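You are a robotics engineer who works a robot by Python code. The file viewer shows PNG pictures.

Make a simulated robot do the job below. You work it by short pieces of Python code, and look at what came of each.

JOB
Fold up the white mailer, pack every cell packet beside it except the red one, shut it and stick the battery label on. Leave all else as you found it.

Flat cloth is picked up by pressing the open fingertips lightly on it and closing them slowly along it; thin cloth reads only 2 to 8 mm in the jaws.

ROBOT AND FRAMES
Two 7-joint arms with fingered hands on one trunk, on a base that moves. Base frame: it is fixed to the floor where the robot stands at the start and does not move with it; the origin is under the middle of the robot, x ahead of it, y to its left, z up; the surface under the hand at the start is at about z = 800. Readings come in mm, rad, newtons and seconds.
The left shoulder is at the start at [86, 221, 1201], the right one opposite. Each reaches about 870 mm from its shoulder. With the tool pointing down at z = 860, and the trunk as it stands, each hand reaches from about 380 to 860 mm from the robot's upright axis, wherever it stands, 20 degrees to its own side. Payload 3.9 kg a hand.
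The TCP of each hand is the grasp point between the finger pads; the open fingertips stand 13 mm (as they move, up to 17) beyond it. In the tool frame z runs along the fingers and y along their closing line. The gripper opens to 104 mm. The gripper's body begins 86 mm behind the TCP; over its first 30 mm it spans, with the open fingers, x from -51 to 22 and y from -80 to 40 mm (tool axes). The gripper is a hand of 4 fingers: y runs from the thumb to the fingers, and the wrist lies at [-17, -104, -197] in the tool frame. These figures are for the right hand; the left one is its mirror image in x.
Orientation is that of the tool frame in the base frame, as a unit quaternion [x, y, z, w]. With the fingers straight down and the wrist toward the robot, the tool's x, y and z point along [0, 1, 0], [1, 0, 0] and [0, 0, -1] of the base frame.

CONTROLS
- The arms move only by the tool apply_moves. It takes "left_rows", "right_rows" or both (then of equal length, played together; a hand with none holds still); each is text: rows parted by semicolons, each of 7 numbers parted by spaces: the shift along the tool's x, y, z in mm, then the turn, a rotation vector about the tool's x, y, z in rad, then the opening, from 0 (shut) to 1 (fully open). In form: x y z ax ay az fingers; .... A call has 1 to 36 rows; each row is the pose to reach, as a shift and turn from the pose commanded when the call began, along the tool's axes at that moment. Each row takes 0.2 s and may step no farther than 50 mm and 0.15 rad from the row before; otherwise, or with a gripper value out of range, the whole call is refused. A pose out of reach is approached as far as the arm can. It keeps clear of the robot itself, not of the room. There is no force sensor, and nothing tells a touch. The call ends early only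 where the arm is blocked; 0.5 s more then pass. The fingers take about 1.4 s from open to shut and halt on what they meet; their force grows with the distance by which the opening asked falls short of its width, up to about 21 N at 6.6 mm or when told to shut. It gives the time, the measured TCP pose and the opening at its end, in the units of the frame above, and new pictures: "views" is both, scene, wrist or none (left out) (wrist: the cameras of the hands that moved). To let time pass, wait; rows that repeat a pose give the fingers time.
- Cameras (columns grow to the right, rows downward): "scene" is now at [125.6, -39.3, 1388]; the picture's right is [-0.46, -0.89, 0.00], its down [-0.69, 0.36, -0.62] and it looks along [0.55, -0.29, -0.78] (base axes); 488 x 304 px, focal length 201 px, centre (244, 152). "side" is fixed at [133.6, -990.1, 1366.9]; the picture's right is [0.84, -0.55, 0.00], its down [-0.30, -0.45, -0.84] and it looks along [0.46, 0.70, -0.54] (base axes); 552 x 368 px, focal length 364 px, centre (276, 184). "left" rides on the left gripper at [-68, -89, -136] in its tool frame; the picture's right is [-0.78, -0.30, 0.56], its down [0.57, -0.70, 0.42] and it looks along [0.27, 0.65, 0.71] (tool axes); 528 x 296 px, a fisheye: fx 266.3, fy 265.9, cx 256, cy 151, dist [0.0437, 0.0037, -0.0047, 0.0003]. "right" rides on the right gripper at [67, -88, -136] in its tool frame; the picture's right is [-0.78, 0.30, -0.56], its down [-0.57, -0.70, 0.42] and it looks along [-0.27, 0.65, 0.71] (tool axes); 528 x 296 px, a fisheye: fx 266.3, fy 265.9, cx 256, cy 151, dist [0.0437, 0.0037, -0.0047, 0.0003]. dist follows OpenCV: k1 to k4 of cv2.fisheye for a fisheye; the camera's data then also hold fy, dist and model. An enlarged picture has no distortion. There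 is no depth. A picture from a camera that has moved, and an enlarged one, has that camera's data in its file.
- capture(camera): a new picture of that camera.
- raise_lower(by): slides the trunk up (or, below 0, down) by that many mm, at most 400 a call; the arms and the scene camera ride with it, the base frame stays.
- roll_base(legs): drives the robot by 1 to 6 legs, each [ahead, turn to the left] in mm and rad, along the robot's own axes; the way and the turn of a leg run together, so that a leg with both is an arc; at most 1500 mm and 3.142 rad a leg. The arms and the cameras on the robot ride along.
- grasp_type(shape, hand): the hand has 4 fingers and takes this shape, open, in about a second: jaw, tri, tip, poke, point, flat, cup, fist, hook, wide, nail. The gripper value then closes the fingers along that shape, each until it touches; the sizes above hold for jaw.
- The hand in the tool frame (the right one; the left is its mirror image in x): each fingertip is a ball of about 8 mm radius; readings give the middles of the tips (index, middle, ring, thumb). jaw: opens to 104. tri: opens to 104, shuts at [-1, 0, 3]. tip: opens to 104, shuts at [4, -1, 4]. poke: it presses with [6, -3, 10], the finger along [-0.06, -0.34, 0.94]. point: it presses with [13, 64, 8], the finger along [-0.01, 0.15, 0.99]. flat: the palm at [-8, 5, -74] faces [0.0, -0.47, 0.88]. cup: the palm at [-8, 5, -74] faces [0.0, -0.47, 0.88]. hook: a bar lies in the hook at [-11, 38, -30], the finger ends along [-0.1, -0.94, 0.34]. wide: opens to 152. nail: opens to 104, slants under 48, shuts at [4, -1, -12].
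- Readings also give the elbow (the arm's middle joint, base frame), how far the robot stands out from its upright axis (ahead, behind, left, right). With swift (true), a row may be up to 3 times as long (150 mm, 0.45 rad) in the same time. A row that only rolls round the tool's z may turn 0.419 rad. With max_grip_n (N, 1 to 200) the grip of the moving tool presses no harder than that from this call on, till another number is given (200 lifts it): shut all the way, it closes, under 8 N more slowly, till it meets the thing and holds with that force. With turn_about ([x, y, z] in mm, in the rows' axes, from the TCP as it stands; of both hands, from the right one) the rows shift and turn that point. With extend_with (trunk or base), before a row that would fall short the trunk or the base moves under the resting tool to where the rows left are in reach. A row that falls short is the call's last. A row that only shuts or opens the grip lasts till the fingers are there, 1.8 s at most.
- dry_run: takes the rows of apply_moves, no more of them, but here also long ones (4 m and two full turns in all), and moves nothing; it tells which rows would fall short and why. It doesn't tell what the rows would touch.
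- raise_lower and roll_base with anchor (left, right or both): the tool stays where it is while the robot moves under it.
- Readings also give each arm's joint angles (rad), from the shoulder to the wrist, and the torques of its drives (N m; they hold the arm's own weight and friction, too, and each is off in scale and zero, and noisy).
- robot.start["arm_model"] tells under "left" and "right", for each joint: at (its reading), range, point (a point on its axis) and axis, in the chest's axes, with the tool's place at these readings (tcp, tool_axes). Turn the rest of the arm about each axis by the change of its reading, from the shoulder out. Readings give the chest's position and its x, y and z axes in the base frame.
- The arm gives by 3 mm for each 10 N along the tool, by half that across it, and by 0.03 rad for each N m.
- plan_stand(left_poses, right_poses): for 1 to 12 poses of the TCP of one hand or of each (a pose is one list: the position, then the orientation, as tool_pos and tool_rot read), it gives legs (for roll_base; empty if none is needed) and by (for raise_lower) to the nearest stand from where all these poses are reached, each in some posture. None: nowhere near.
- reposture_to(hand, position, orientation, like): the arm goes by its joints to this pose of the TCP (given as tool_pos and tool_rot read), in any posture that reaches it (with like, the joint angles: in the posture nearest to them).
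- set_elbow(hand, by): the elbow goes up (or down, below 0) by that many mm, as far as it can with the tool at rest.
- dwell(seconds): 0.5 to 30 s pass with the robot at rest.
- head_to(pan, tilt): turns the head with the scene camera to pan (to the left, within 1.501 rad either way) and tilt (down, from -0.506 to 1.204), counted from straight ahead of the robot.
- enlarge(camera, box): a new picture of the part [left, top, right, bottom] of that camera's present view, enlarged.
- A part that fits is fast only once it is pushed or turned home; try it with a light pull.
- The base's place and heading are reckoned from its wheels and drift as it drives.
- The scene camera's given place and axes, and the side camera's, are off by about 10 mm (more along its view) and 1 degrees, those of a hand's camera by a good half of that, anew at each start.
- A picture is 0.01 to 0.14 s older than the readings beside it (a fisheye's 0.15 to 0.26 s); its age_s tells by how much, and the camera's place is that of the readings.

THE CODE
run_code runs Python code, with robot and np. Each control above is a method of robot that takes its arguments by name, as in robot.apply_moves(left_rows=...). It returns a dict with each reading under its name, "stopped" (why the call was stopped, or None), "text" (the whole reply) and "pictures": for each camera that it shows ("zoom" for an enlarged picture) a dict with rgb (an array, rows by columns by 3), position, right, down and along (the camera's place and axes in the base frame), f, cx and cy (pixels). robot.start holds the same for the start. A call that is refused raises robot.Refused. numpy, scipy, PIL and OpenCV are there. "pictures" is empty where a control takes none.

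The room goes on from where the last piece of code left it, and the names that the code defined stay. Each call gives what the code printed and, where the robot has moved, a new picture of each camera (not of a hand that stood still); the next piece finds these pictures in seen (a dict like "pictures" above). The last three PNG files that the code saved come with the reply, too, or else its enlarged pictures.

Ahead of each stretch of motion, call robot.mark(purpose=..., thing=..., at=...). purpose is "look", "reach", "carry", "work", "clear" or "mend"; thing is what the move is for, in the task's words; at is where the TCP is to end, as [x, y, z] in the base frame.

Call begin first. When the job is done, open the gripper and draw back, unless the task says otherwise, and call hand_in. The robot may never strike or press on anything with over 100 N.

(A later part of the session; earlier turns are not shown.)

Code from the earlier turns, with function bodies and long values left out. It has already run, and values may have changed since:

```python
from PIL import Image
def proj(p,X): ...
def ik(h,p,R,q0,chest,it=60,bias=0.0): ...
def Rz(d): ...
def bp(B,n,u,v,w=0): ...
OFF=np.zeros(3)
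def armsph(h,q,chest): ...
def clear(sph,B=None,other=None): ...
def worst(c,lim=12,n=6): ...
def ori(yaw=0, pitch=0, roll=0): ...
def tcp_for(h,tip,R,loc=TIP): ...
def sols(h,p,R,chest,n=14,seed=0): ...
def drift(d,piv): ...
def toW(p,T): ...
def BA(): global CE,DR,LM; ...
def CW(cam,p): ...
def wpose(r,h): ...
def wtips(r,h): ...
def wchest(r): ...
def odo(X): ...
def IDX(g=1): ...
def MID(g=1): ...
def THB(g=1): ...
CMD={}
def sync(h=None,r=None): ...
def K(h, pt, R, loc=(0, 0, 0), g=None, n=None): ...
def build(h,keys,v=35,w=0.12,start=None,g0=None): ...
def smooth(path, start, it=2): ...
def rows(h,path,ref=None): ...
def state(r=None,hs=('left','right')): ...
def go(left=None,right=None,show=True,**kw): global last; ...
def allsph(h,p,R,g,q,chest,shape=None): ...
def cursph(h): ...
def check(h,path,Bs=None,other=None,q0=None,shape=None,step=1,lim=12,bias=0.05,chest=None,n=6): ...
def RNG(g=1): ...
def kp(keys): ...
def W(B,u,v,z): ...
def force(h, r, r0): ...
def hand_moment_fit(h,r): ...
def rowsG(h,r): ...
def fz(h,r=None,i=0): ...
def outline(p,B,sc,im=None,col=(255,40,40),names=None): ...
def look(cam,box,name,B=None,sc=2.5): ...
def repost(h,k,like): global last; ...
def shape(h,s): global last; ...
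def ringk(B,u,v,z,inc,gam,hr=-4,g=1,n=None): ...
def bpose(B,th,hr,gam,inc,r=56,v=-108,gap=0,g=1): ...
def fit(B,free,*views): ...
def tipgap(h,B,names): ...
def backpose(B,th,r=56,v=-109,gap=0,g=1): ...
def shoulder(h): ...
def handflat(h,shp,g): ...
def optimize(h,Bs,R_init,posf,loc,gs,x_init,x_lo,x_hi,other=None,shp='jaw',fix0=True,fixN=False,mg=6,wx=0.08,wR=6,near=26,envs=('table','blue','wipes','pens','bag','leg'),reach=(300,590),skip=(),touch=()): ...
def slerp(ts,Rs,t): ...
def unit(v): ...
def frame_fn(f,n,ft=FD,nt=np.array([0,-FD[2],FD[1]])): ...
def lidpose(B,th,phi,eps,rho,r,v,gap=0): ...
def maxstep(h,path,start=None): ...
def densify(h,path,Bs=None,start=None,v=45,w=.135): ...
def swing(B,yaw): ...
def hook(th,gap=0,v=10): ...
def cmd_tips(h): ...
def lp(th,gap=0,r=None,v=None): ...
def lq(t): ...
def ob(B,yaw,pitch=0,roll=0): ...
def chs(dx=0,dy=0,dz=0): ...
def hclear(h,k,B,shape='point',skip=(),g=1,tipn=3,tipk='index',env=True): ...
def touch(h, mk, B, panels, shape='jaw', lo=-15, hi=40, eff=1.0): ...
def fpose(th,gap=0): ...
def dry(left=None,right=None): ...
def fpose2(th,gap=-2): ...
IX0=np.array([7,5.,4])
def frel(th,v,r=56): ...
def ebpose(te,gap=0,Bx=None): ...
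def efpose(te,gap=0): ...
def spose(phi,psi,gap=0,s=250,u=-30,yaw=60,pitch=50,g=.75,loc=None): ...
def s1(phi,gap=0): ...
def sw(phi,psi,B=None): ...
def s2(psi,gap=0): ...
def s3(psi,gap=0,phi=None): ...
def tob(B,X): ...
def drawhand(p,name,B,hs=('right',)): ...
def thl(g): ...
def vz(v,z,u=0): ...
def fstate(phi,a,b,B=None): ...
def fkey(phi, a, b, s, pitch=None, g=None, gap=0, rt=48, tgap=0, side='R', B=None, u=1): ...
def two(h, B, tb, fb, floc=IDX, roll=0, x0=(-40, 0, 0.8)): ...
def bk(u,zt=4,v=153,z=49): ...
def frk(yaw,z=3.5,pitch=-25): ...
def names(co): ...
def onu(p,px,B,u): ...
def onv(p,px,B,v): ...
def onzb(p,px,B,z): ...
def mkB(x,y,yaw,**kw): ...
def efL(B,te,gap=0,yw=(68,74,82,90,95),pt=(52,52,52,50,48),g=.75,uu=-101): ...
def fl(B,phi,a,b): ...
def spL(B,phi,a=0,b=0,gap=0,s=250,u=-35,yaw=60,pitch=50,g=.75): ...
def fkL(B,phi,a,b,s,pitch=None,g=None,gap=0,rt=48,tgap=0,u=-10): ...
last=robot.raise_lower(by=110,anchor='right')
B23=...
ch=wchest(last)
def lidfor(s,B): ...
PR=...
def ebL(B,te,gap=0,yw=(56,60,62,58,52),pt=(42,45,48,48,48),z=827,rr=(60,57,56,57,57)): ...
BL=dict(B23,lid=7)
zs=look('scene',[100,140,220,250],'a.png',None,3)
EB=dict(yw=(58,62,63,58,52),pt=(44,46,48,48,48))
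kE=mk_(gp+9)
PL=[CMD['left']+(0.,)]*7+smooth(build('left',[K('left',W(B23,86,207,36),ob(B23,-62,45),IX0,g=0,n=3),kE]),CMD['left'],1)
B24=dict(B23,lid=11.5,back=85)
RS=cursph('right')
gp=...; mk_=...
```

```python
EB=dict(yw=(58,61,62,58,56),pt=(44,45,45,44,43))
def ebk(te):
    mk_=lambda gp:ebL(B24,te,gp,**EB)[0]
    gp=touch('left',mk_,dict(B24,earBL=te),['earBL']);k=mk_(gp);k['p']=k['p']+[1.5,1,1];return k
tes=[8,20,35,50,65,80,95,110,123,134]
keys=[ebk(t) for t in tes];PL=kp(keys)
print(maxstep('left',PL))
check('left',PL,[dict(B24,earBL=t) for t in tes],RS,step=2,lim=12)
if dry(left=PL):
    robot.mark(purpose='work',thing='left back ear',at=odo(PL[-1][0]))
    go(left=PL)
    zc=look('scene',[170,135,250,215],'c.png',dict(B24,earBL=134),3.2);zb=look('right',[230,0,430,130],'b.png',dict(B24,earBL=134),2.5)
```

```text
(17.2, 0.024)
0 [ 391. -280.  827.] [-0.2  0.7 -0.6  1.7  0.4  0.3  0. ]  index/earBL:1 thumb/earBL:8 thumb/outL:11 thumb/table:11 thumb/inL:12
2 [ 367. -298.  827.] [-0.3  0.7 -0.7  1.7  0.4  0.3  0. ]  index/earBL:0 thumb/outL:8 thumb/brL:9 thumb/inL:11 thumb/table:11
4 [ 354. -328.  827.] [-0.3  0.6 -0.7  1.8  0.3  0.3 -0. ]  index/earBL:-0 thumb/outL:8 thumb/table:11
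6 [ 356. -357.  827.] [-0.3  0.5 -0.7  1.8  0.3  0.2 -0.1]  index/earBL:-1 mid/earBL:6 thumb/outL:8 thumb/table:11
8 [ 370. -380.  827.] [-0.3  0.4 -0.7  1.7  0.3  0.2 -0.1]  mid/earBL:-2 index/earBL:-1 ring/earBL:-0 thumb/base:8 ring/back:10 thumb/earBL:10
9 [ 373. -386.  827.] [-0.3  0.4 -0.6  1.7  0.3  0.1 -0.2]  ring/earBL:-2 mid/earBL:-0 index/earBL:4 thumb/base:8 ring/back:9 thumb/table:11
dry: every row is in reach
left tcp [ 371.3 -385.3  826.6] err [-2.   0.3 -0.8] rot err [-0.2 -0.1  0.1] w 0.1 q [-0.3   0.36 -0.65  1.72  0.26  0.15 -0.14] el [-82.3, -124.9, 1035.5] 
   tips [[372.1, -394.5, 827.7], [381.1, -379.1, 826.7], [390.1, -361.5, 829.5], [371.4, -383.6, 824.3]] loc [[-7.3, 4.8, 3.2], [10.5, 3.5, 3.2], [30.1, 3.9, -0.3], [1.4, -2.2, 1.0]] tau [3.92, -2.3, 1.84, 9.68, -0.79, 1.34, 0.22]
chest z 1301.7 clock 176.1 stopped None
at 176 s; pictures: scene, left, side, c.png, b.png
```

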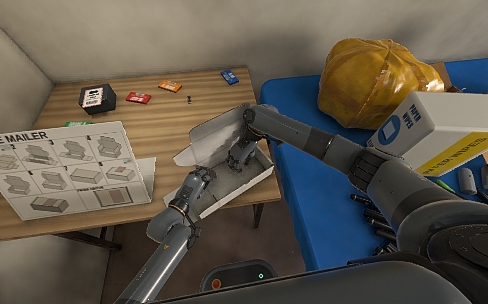

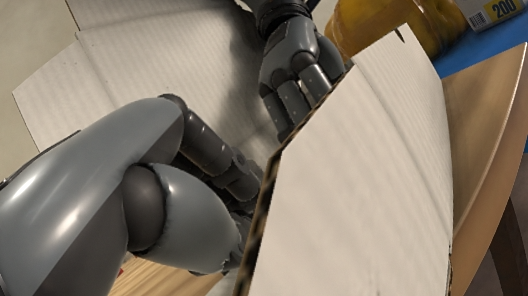

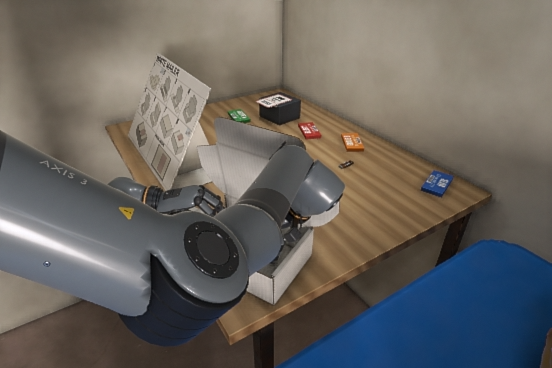

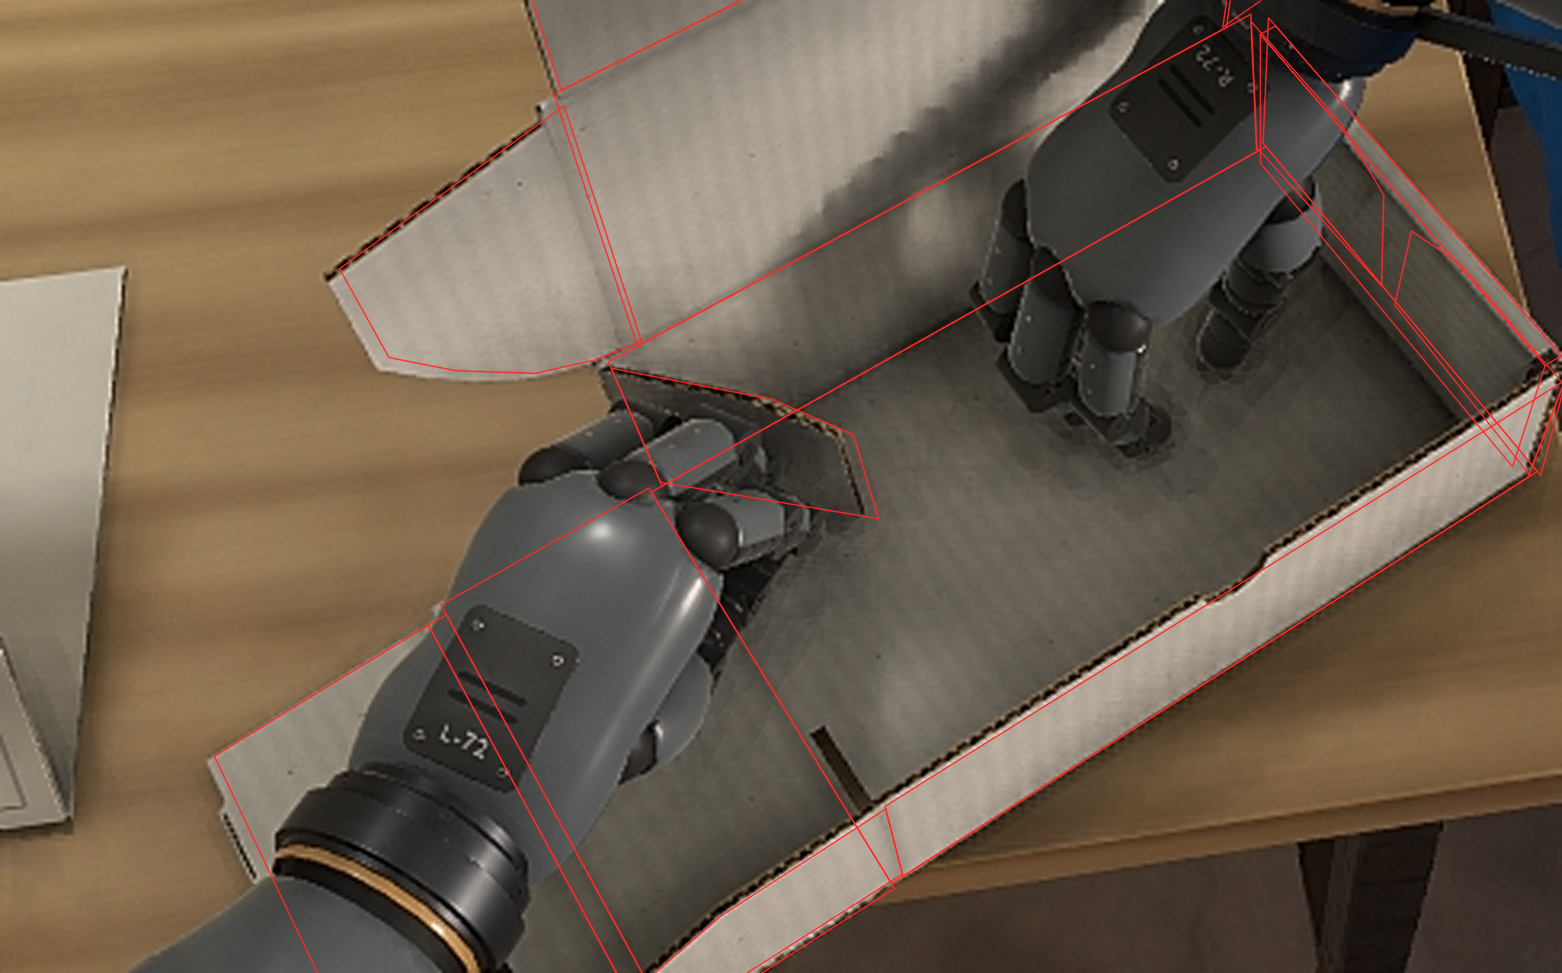

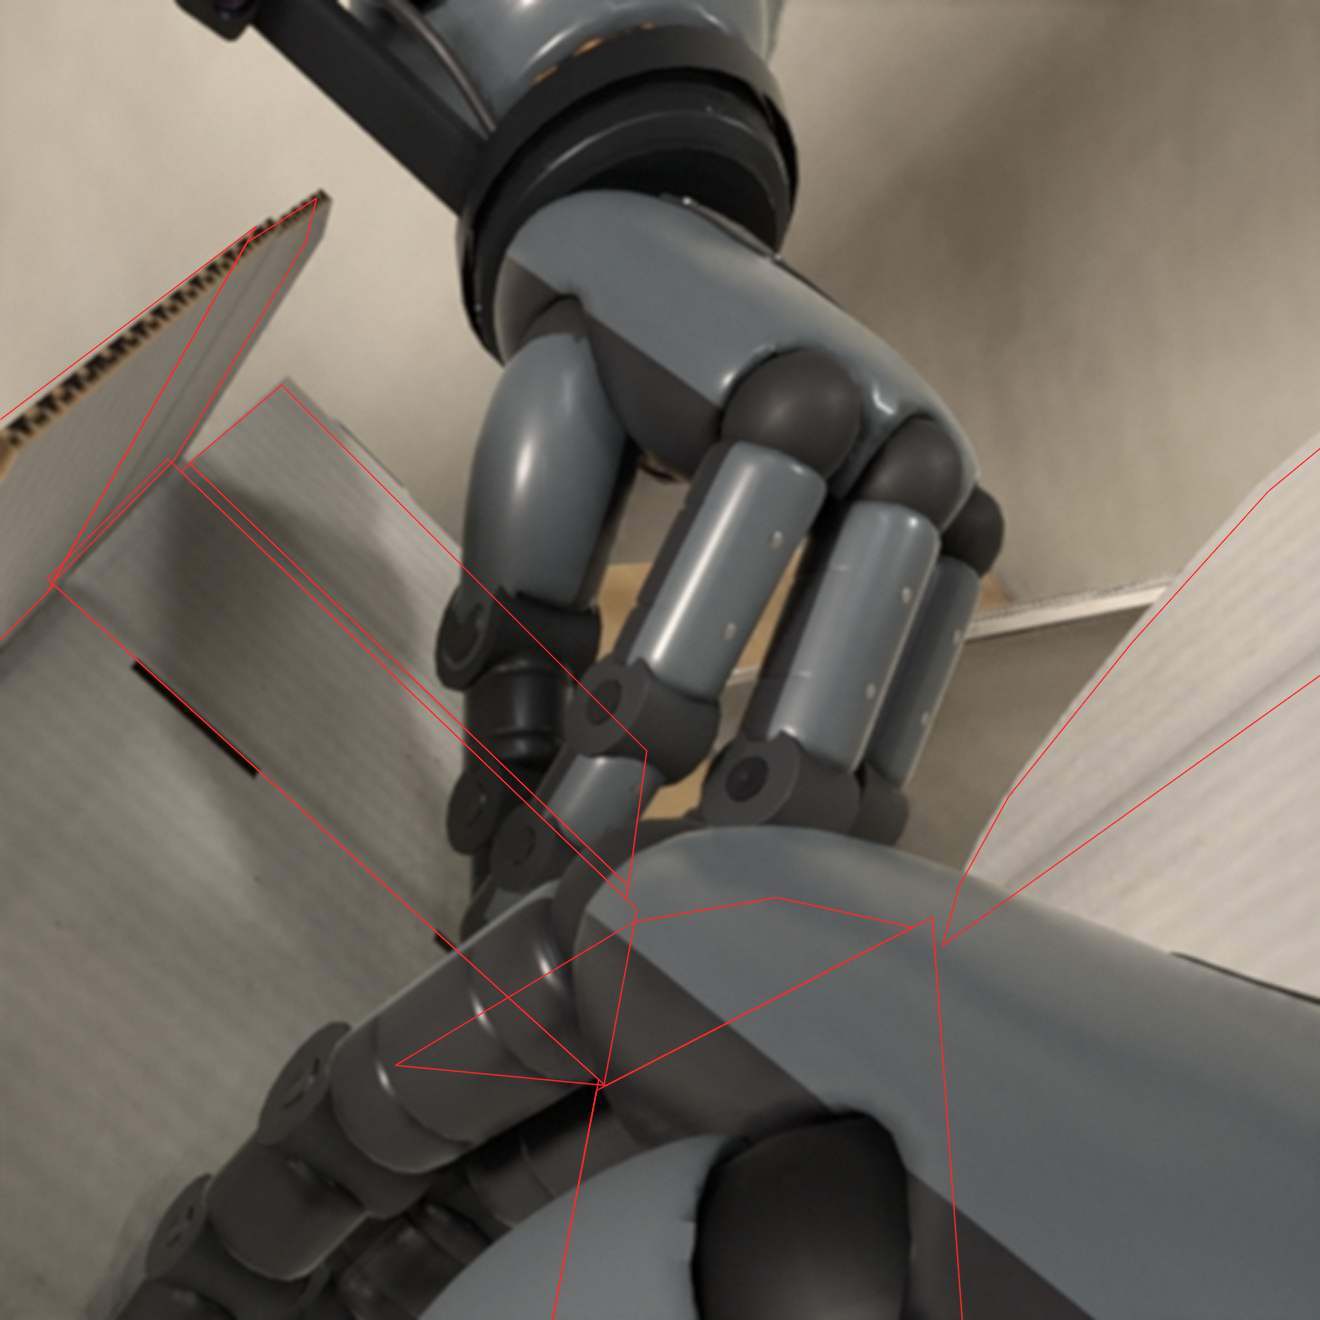

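```python
tes=[143,152]
keys=[ebk(t) for t in tes];PL=kp(keys)
check('left',PL,[dict(B24,earBL=t) for t in tes],RS,lim=12)
if dry(left=PL):
    go(left=PL)
    zc=look('scene',[170,135,250,215],'c.png',dict(B24,earBL=152),3.2)
```

```text
0 [ 376. -390.  827.] [-0.3  0.3 -0.6  1.7  0.3  0.1 -0.2]  ring/earBL:-2 mid/earBL:2 thumb/base:8 index/earBL:9 ring/back:9 palm/earFL:9
1 [ 379. -394.  827.] [-0.3  0.3 -0.6  1.7  0.2  0.1 -0.2]  ring/earBL:-2 mid/earBL:5 palm/earFL:7 ring/back:8 thumb/base:8 ring/lid:11
dry: every row is in reach
left tcp [ 376.8 -396.1  825.6] err [-2.6 -2.2 -1.9] rot err [-0.2 -0.2  0.2] w 0.1 q [-0.31  0.28 -0.62  1.71  0.24  0.1  -0.17] el [-82.7, -146.9, 1027.8] 
   tips [[377.8, -405.3, 826.6], [386.3, -389.6, 825.7], [394.6, -371.9, 827.7], [376.7, -394.4, 823.4]] loc [[-7.3, 4.8, 3.2], [10.5, 3.5, 3.2], [30.0, 3.3, 0.2], [1.4, -2.2, 1.0]] tau [4.75, -2.55, 1.39, 9.57, -0.69, 1.15, 0.24]
chest z 1301.7 clock 177.0 stopped None
at 177 s; pictures: scene, left, side, c.png
```

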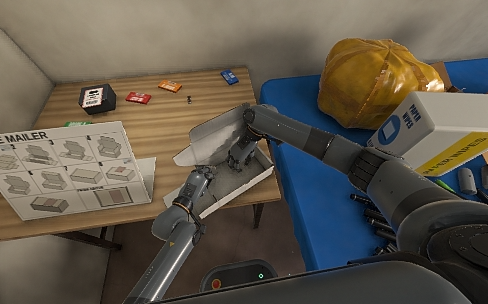

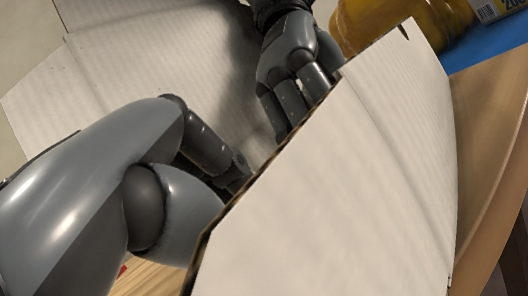

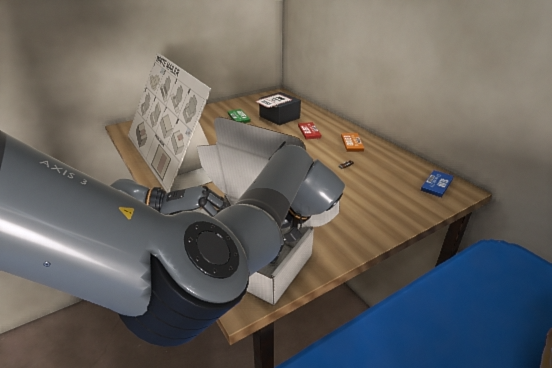

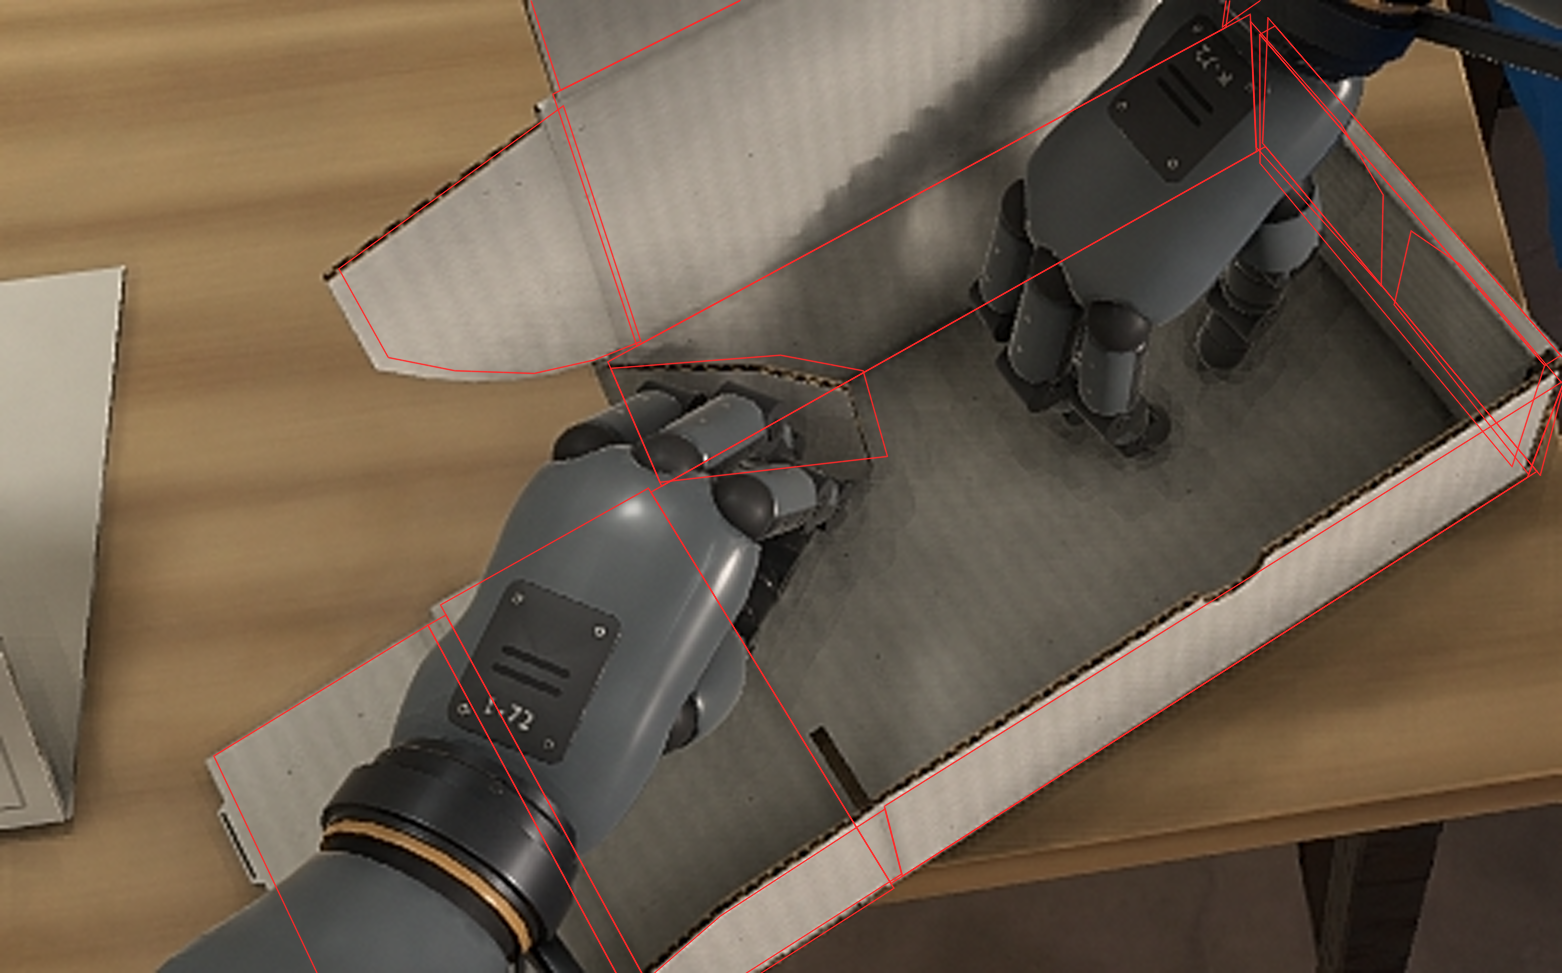

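```python
B25=dict(B24,earBL=80,front=87)
EF=dict(yw=(66,72,80,86,86),pt=(52,52,52,50,48))
def efk(te,extra=0,g=.75):
    mk_=lambda gp:efL(B25,te,gp,g=g,**EF)[0]
    gp=touch('left',mk_,dict(B25,earFL=te),['earFL']);k=mk_(gp+extra);k['p']=k['p']+[2,1,1];return k
k0=ebk(163);k0['p']=PL[-1][0]+5*Rz(24.6)@np.array([.6,-.8,0]);k0['R']=PL[-1][1]
kf=efk(0,8);kf['n']=2
keys=[K('left',W(B24,12,160,29),ob(B24,-60,44),IX0,g=0.1,n=3),K('left',W(B24,-45,212,30),ob(B24,-64,50),THB(.6),g=.6,n=4),K('left',W(B24,-98,205,28),ob(B24,-66,52),THB(.75),g=.75,n=2),kf]
P1=[(k0['p'],k0['R'],0.)]
P2=smooth(build('left',keys,start=P1[-1][:2],g0=0),P1[-1],1)
tes=[4,15,30,45,60,75,90,105,120,135,148,160]
P3=kp([efk(t) for t in tes])
print(maxstep('left',P1+P2+P3))
q=check('left',P1+P2,[dict(B24,earBL=160)]*2+[dict(B24,earBL=90)]+[B25]*20,RS,lim=14)
check('left',P3,[dict(B25,earFL=t) for t in tes],RS,q0=q,lim=16)
dry(left=P1+P2+P3)
```

```text
(29.7, 0.047)
0 [ 384. -396.  827.] [-0.3  0.3 -0.6  1.7  0.2  0.1 -0.2]  ring/earBL:-3 palm/earFL:4 ring/back:5 mid/earBL:6 ring/lid:8 ring/dustL:8
1 [ 366. -373.  828.] [-0.3  0.4 -0.6  1.8  0.3  0.1 -0.1]  thumb/base:7 thumb/outL:8 thumb/table:10 ring/earBL:11 ring/back:11 ring/dustL:14
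2 [ 348. -349.  828.] [-0.4  0.5 -0.6  1.8  0.3  0.2 -0.1]  index/earBL:3 thumb/outL:7 thumb/table:9 mid/earBL:12
3 [ 331. -332.  830.] [-0.4  0.6 -0.7  1.8  0.3  0.3 -0.1]  thumb/outL:8 thumb/table:10 thumb/brL:12 thumb/inL:12 index/earBL:13
4 [ 316. -326.  837.] [-0.4  0.6 -0.7  1.9  0.3  0.3 -0.1]  thumb/outL:9 thumb/brL:9 thumb/inL:11 thumb/table:12
5 [ 303. -326.  845.] [-0.4  0.7 -0.7  1.9  0.3  0.4 -0.1]  thumb/brL:12 thumb/inL:12 thumb/outL:13
6 [ 289. -326.  853.] [-0.5  0.7 -0.7  1.9  0.3  0.4 -0.1]  
7 [ 274. -331.  860.] [-0.5  0.7 -0.7  1.9  0.3  0.4 -0.1]  
8 [ 254. -342.  863.] [-0.5  0.7 -0.7  2.   0.3  0.5 -0.1]  thumb/earFL:12
9 [ 241. -358.  865.] [-0.5  0.7 -0.8  2.   0.3  0.5 -0.1]  thumb/earFL:10
10 [ 243. -373.  865.] [-0.5  0.7 -0.8  2.   0.3  0.5 -0.2]  thumb/earFL:8
11 [ 253. -388.  865.] [-0.5  0.7 -0.8  2.   0.3  0.4 -0.2]  thumb/earFL:5
0 [ 264. -383.  866.] [-0.5  0.7 -0.8  1.9  0.3  0.4 -0.2]  thumb/earFL:-3 thumb/outL:16
1 [ 273. -379.  866.] [-0.4  0.7 -0.8  1.9  0.3  0.4 -0.1]  thumb/earFL:-3 thumb/outL:16
2 [ 286. -376.  867.] [-0.3  0.7 -0.8  1.9  0.3  0.4 -0.1]  thumb/earFL:-3
3 [ 300. -378.  868.] [-0.3  0.8 -0.8  1.9  0.3  0.4 -0.1]  thumb/earFL:-3
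4 [ 313. -383.  868.] [-0.2  0.8 -0.9  1.8  0.4  0.4 -0. ]  thumb/earFL:-2
5 [ 324. -392.  869.] [-0.1  0.8 -0.9  1.8  0.4  0.5  0. ]  thumb/earFL:-2
6 [ 333. -403.  869.] [-0.   0.8 -1.   1.8  0.3  0.5  0.1]  thumb/earFL:-1 thumb/earBL:16
7 [ 339. -417.  869.] [ 0.   0.8 -1.   1.8  0.3  0.4  0.1]  thumb/earFL:-0
8 [ 341. -433.  868.] [ 0.1  0.8 -1.1  1.7  0.3  0.4  0.1]  thumb/earFL:-0
9 [ 340. -448.  867.] [ 0.1  0.8 -1.1  1.7  0.3  0.4  0.1]  thumb/earFL:0 mid/o_index:15
10 [ 336. -461.  866.] [ 0.1  0.7 -1.1  1.7  0.3  0.3  0.1]  thumb/earFL:1 ring/o_index:7 ring/o_palm:8 mid/o_index:10 ring/o_mid:14 mid/o_palm:14
11 [ 331. -472.  865.] [ 0.1  0.7 -1.1  1.7  0.3  0.3  0.1]  ring/o_index:1 thumb/earFL:1 ring/o_palm:3 thumb/front:13 mid/o_index:14 ring/o_mid:16
dry: every row is in reach
at 177 s; pictures: scene, side
```

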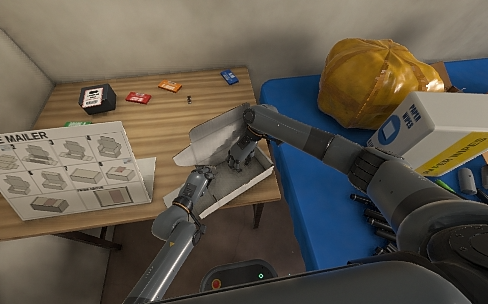

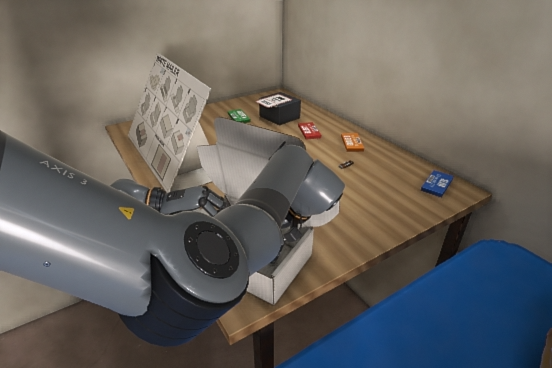

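```python
EF=dict(yw=(66,73,83,97,104),pt=(52,52,53,55,55))
P3=kp([efk(t) for t in tes])
print(maxstep('left',P1+P2+P3))
check('left',P3[5:],[dict(B25,earFL=t) for t in tes[5:]],RS,q0=q,lim=25)
dry(left=P1+P2+P3)
```

```text
(29.7, 0.082)
0 [ 323. -392.  869.] [-0.1  0.8 -1.   1.8  0.3  0.5  0.1]  thumb/earFL:-2 thumb/outL:18 thumb/table:21 thumb/earBL:22 thumb/base:24
1 [ 331. -404.  869.] [ 0.   0.8 -1.   1.7  0.3  0.5  0.1]  thumb/earFL:-1 thumb/earBL:16 thumb/outL:19 thumb/base:19 thumb/table:21
2 [ 336. -417.  870.] [ 0.1  0.8 -1.1  1.7  0.3  0.6  0.2]  thumb/earFL:-0 thumb/earBL:15 thumb/base:19 thumb/outL:20 thumb/table:21
3 [ 337. -432.  870.] [ 0.2  0.8 -1.2  1.6  0.3  0.6  0.3]  thumb/earFL:-0 thumb/earBL:15 thumb/base:18 thumb/table:21
4 [ 334. -447.  870.] [ 0.3  0.8 -1.3  1.6  0.2  0.7  0.3]  thumb/earFL:0 thumb/earBL:17 thumb/base:18 ring/o_palm:20 ring/o_index:20 thumb/table:21
5 [ 328. -460.  869.] [ 0.4  0.8 -1.3  1.5  0.2  0.7  0.4]  thumb/earFL:1 ring/o_index:12 ring/o_palm:13 thumb/base:18 thumb/table:21 fore/inL:22
6 [ 321. -470.  869.] [ 0.4  0.8 -1.3  1.5  0.2  0.7  0.4]  thumb/earFL:1 ring/o_index:14 ring/o_palm:15 thumb/base:17 thumb/front:19 fore/inL:19
dry: every row is in reach
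at 177 s; pictures: scene, side
```

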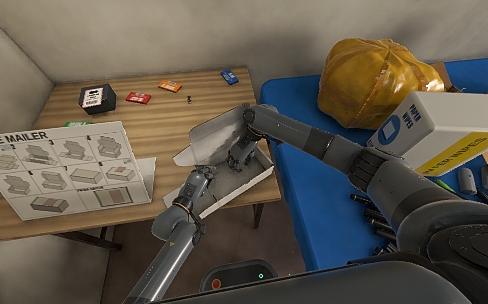

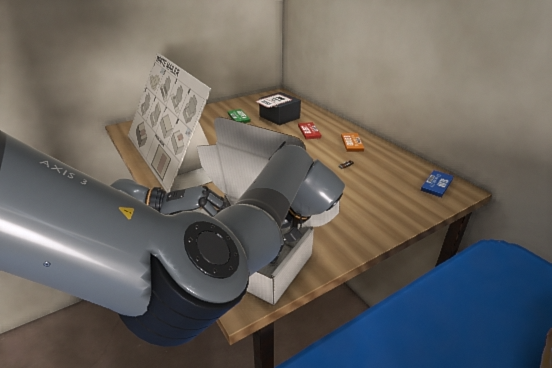

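```python
robot.mark(purpose='work',thing='left back ear',at=odo(P1[-1][0]))
go(left=P1,show=False)
robot.mark(purpose='reach',thing='left front ear',at=odo(P2[-1][0]))
go(left=P2,show=False)
zc=look('scene',[170,135,250,215],'a.png',dict(B25),3.2)
robot.mark(purpose='work',thing='left front ear',at=odo(P3[-1][0]))
go(left=P3)
zc=look('scene',[170,135,250,215],'c.png',dict(B25,earFL=160),3.2)
```

```text
left tcp [ 319.8 -469.8  867.8] err [-1.3  0.5 -1. ] rot err [-0.3 -0.2  0.2] w 80.5 q [ 0.37  0.74 -1.31  1.48  0.15  0.75  0.41] el [104.5, -43.1, 1091.7] 
   tips [[314.1, -500.4, 902.7], [336.5, -497.1, 903.7], [358.4, -489.9, 906.2], [315.5, -444.9, 826.9]] loc [[-11.3, 45.2, 4.0], [11.3, 46.6, 4.2], [34.2, 46.9, 0.4], [0.4, -48.0, 2.5]] tau [9.7, 0.54, 4.93, 6.43, -0.23, 1.08, 0.29]
chest z 1303.2 clock 184.1 stopped None
at 184 s; pictures: scene, left, side, a.png, c.png
```

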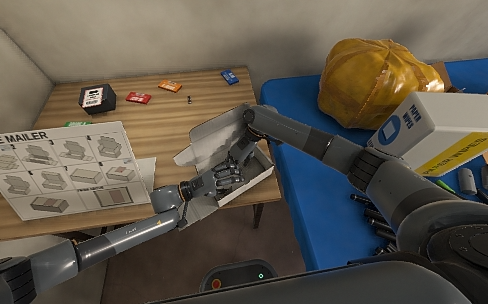

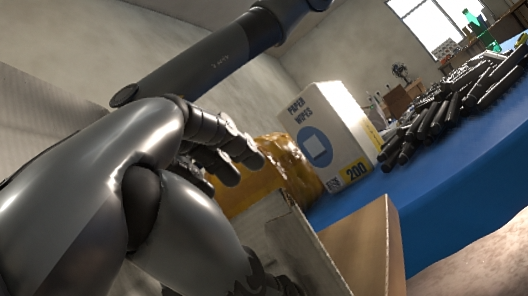

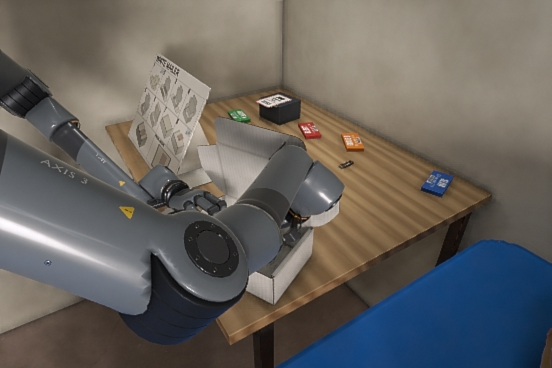

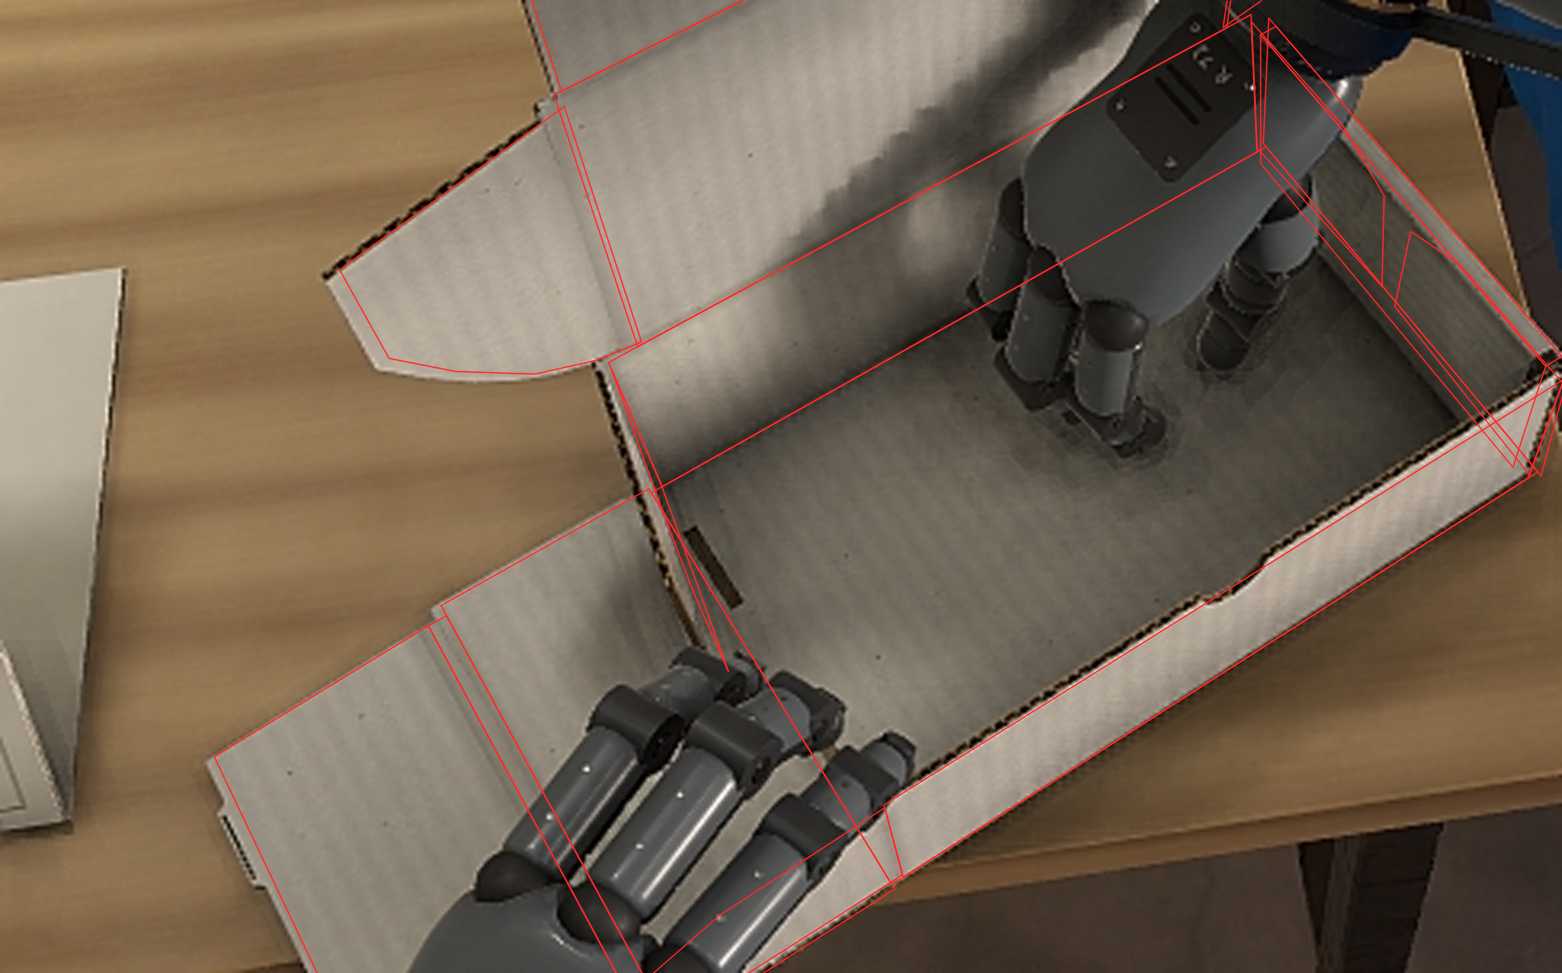

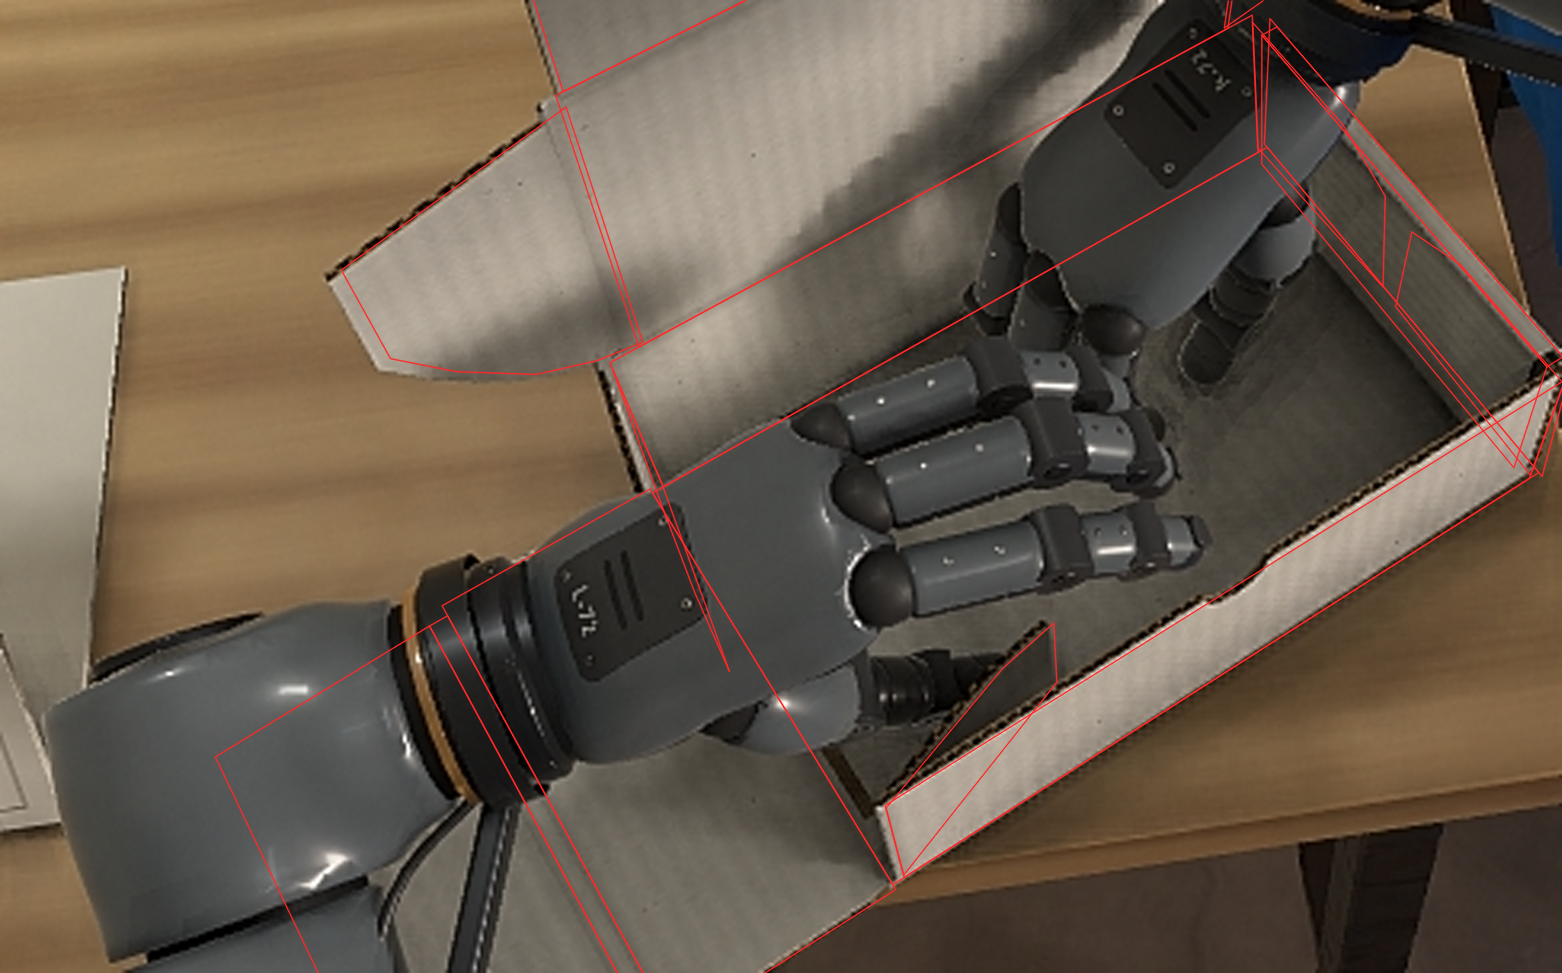

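```python
state(hs=('right',));print([tob(B24,t).round(1).tolist() for t in wtips(last,'right')])
B26=dict(B24,x=385.4,y=-483.6,earBL=88,earFL=88,lid=7,front=87,back=85)
GFL=.58
def fL(phi,a,b,s,yaw,pitch,g=GFL,u=-44,extra=0,B=None):
    B=B or B26;Bx=fl(B,phi,a,b)
    mk_=lambda gp:K('left',bp(Bx,'inL',u,s,-(9+gp)),ob(B,-yaw,pitch),IDX(g),g=g,n=1)
    gp=touch('left',mk_,Bx,['inL'],hi=30);k=mk_(gp+extra);k['gap']=round(gp,1);return k,Bx
sch=[(0,0,0,255,38,60),(8,0,0,255,39,60),(18,0,0,255,43,59),(30,0,0,255,52,57),(42,0,0,255,63,55),(54,0,0,254,74,53),(66,0,0,253,83,51),(78,0,0,252,88,50),(90,0,0,251,90,50),(90,20,0,250,90,50),(90,40,0,249,90,49),(90,60,0,248,90,45),(90,78,0,247,90,38),(90,95,0,246,90,29)]
ks=[fL(*a) for a in sch]
q=np.array([-.5,.7,-.7,1.9,.3,.5,-.1]);ch=wchest(last);RS=cursph('right')
for a,(k,Bx) in zip(sch,ks):
    q,e=ik('left',k['p'],k['R'],q,ch,bias=.05)
    print(a[:3],k['gap'],k['p'].round(),q.round(1),round(e),worst(clear(allsph('left',k['p'],k['R'],k['g'],q,ch,'jaw'),Bx,RS),22,7))
```

```text
right tcp [ 414.6 -514.6  814.8] err [0.7 4.4 7.8] rot err [ 0.4 -0.   0.2] w 21.5 q [ 0.69  0.55 -0.91  1.31  1.54 -1.28 -1.46] el [188.1, -761.9, 1119.2] 
   tips [[399.2, -502.6, 812.5], [417.0, -493.4, 812.2], [433.7, -484.5, 814.7], [419.7, -527.2, 814.2]] loc [[8.3, 17.6, 2.4], [-11.7, 17.8, 2.7], [-30.6, 18.2, 0.3], [1.1, -13.6, 0.5]] tau [8.0, 5.64, 2.63, 1.6, -1.67, 0.35, -0.17]
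chest z 1303.2 clock 184.1 stopped None
[[4.5, -21.0, 12.5], [24.5, -20.0, 12.2], [43.3, -18.9, 14.7], [12.9, -51.9, 14.2]]
(0, 0, 0) 26.4 [ 220. -255.  735.] [-0.5  0.4 -0.7  1.2  0.4  1.1 -0.3] 0 index/inL:-1 mid/inL:13 ring/table:13 mid/table:15 index/table:20
(8, 0, 0) 18.9 [ 219. -253.  762.] [-0.6  0.4 -0.7  1.4  0.4  1.  -0.3] 0 index/inL:-1 mid/inL:12 ring/table:13 mid/table:15 index/table:20
(18, 0, 0) 13.3 [ 221. -253.  792.] [-0.6  0.5 -0.7  1.6  0.4  0.9 -0.3] 0 index/inL:-1 mid/inL:11 ring/table:22
(30, 0, 0) 8.8 [ 227. -259.  825.] [-0.6  0.7 -0.7  1.7  0.4  0.8 -0.2] 0 index/inL:-1 mid/inL:10
(42, 0, 0) 4.8 [ 237. -271.  854.] [-0.5  0.9 -0.7  1.9  0.4  0.7 -0.1] 0 index/inL:-1 mid/inL:8 ring/inL:18
(54, 0, 0) 1.5 [ 250. -288.  877.] [-0.4  1.  -0.8  1.9  0.3  0.7  0. ] 0 index/inL:-1 mid/inL:4 ring/inL:11
(66, 0, 0) -0.1 [ 264. -309.  894.] [-0.2  1.1 -0.9  1.9  0.3  0.7  0.2] 0 index/inL:-1 mid/inL:1 ring/inL:5
(78, 0, 0) -0.0 [ 278. -333.  904.] [-0.1  1.1 -1.   1.9  0.2  0.6  0.3] 0 index/inL:-1 mid/inL:-0 ring/inL:3
(90, 0, 0) 0.0 [ 290. -357.  907.] [-0.   1.1 -1.   1.9  0.2  0.6  0.3] 0 index/inL:-1 mid/inL:-1 ring/inL:2
(90, 20, 0) 0.1 [ 299. -377.  906.] [ 0.   1.  -1.   1.9  0.2  0.5  0.3] 0 index/inL:-1 mid/inL:-1 ring/inL:3
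(90, 40, 0) 0.1 [ 307. -394.  898.] [ 0.1  1.  -1.1  1.9  0.2  0.5  0.3] 0 mid/inL:-1 index/inL:-1 ring/inL:3 thumb/outL:10 thumb/brL:10 thumb/earFL:12 thumb/inL:15
(90, 60, 0) 0.1 [ 312. -406.  885.] [ 0.1  1.  -1.1  1.9  0.2  0.4  0.3] 0 thumb/outL:-2 index/inL:-1 mid/inL:-1 thumb/earFL:1 ring/inL:3 thumb/brL:8 thumb/inL:13
(90, 78, 0) 0.1 [ 314. -411.  873.] [ 0.1  1.  -1.1  1.9  0.2  0.2  0.4] 0 thumb/outL:-4 thumb/earFL:-1 index/inL:-1 mid/inL:-1 ring/inL:3 thumb/brL:14 thumb/inL:18
(90, 95, 0) -0.2 [ 314. -410.  861.] [ 0.2  1.  -1.2  1.9  0.1  0.   0.5] 0 index/inL:-1 mid/inL:-1 thumb/outL:-0 ring/inL:2 thumb/earFL:2 thumb/brL:18
at 184 s; pictures: none, as the robot has not moved
```

```python
for g_ in (.6,.7):
  for u_,yw in ((-44,38),(-48,48),(-52,58)):
    for pt in (62,70,76):
        k,Bx=fL(0,0,0,256,yw,pt,g=g_,u=u_);k2,_=fL(0,0,0,256,yw,pt,g=g_,u=u_,extra=6)
        q,e=ik('left',k2['p'],k2['R'],np.array([-.5,.4,-.7,1.2,.4,1.1,-.3]),ch,bias=.05)
        print(g_,u_,yw,pt,k['gap'],k['p'].round(),q.round(1),round(e),worst(clear(allsph('left',k['p'],k['R'],k['g'],q,ch,'jaw'),Bx),22,4))
```

```text
0.6 -44 38 62 21.6 [ 220. -254.  738.] [-0.5  0.4 -0.7  1.2  0.4  1.2 -0.3] 0 index/inL:-1 mid/inL:11 ring/table:13 mid/table:15
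0.6 -44 38 70 16.1 [ 225. -256.  741.] [-0.3  0.3 -0.8  0.9  0.4  1.4 -0.2] 0 index/inL:-1 mid/inL:9 ring/table:13 mid/table:15
0.6 -44 38 76 12.7 [ 229. -256.  743.] [-0.2  0.2 -0.8  0.7  0.5  1.6 -0.2] 0 index/inL:-1 mid/inL:9 ring/table:13 mid/table:15
0.6 -48 48 62 17.9 [ 220. -253.  742.] [-0.4  0.5 -0.8  1.2  0.4  1.2 -0.2] 0 index/inL:-1 mid/inL:8 ring/table:9 mid/table:15
0.6 -48 48 70 14.0 [ 224. -255.  743.] [-0.3  0.4 -0.8  0.9  0.4  1.4 -0.1] 0 index/inL:-1 mid/inL:7 ring/table:9 mid/table:15
0.6 -48 48 76 11.2 [ 227. -257.  744.] [-0.2  0.3 -0.9  0.7  0.4  1.6 -0.1] 0 index/inL:-1 mid/inL:7 ring/table:10 mid/table:15
0.6 -52 58 62 16.6 [ 219. -252.  743.] [-0.3  0.5 -0.8  1.1  0.3  1.2 -0.1] 0 index/inL:-1 mid/inL:6 ring/table:6 ring/inL:15
0.6 -52 58 70 12.3 [ 223. -255.  745.] [-0.2  0.4 -0.9  0.9  0.3  1.5 -0. ] 0 index/inL:-1 mid/inL:5 ring/table:6 mid/table:15
0.6 -52 58 76 10.4 [ 226. -257.  745.] [-0.1  0.3 -1.   0.6  0.4  1.7 -0. ] 0 index/inL:-1 mid/inL:5 ring/table:6 ring/inL:15
0.7 -44 38 62 18.4 [ 218. -253.  737.] [-0.5  0.4 -0.7  1.2  0.4  1.2 -0.3] 0 index/inL:-1 mid/inL:11 ring/table:13 mid/table:14
0.7 -44 38 70 13.2 [ 223. -255.  739.] [-0.3  0.3 -0.8  0.9  0.5  1.4 -0.2] 0 index/inL:-1 mid/inL:9 ring/table:13 mid/table:14
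0.7 -44 38 76 10.7 [ 228. -256.  740.] [-0.2  0.2 -0.8  0.7  0.5  1.6 -0.2] 0 index/inL:-1 mid/inL:9 ring/table:13 mid/table:14
0.7 -48 48 62 15.4 [ 218. -252.  740.] [-0.4  0.5 -0.8  1.1  0.4  1.2 -0.2] 0 index/inL:-1 mid/inL:8 ring/table:9 mid/table:15
0.7 -48 48 70 11.7 [ 223. -254.  741.] [-0.3  0.4 -0.8  0.9  0.4  1.4 -0.1] 0 index/inL:-1 mid/inL:7 ring/table:9 mid/table:15
0.7 -48 48 76 9.2 [ 226. -256.  741.] [-0.2  0.3 -0.9  0.6  0.4  1.7 -0.1] 0 index/inL:-1 mid/inL:7 ring/table:9 mid/table:15
0.7 -52 58 62 14.1 [ 217. -251.  741.] [-0.3  0.5 -0.9  1.1  0.3  1.2 -0. ] 0 index/inL:-1 ring/table:6 mid/inL:6 mid/table:15
0.7 -52 58 70 10.6 [ 222. -254.  742.] [-0.2  0.4 -0.9  0.8  0.3  1.5 -0. ] 0 index/inL:-1 mid/inL:5 ring/table:6 mid/table:15
0.7 -52 58 76 8.9 [ 226. -256.  742.] [-0.1  0.3 -1.   0.5  0.4  1.7 -0. ] 0 index/inL:-1 ring/table:6 mid/inL:6 ring/inL:14
at 184 s; pictures: none, as the robot has not moved
```

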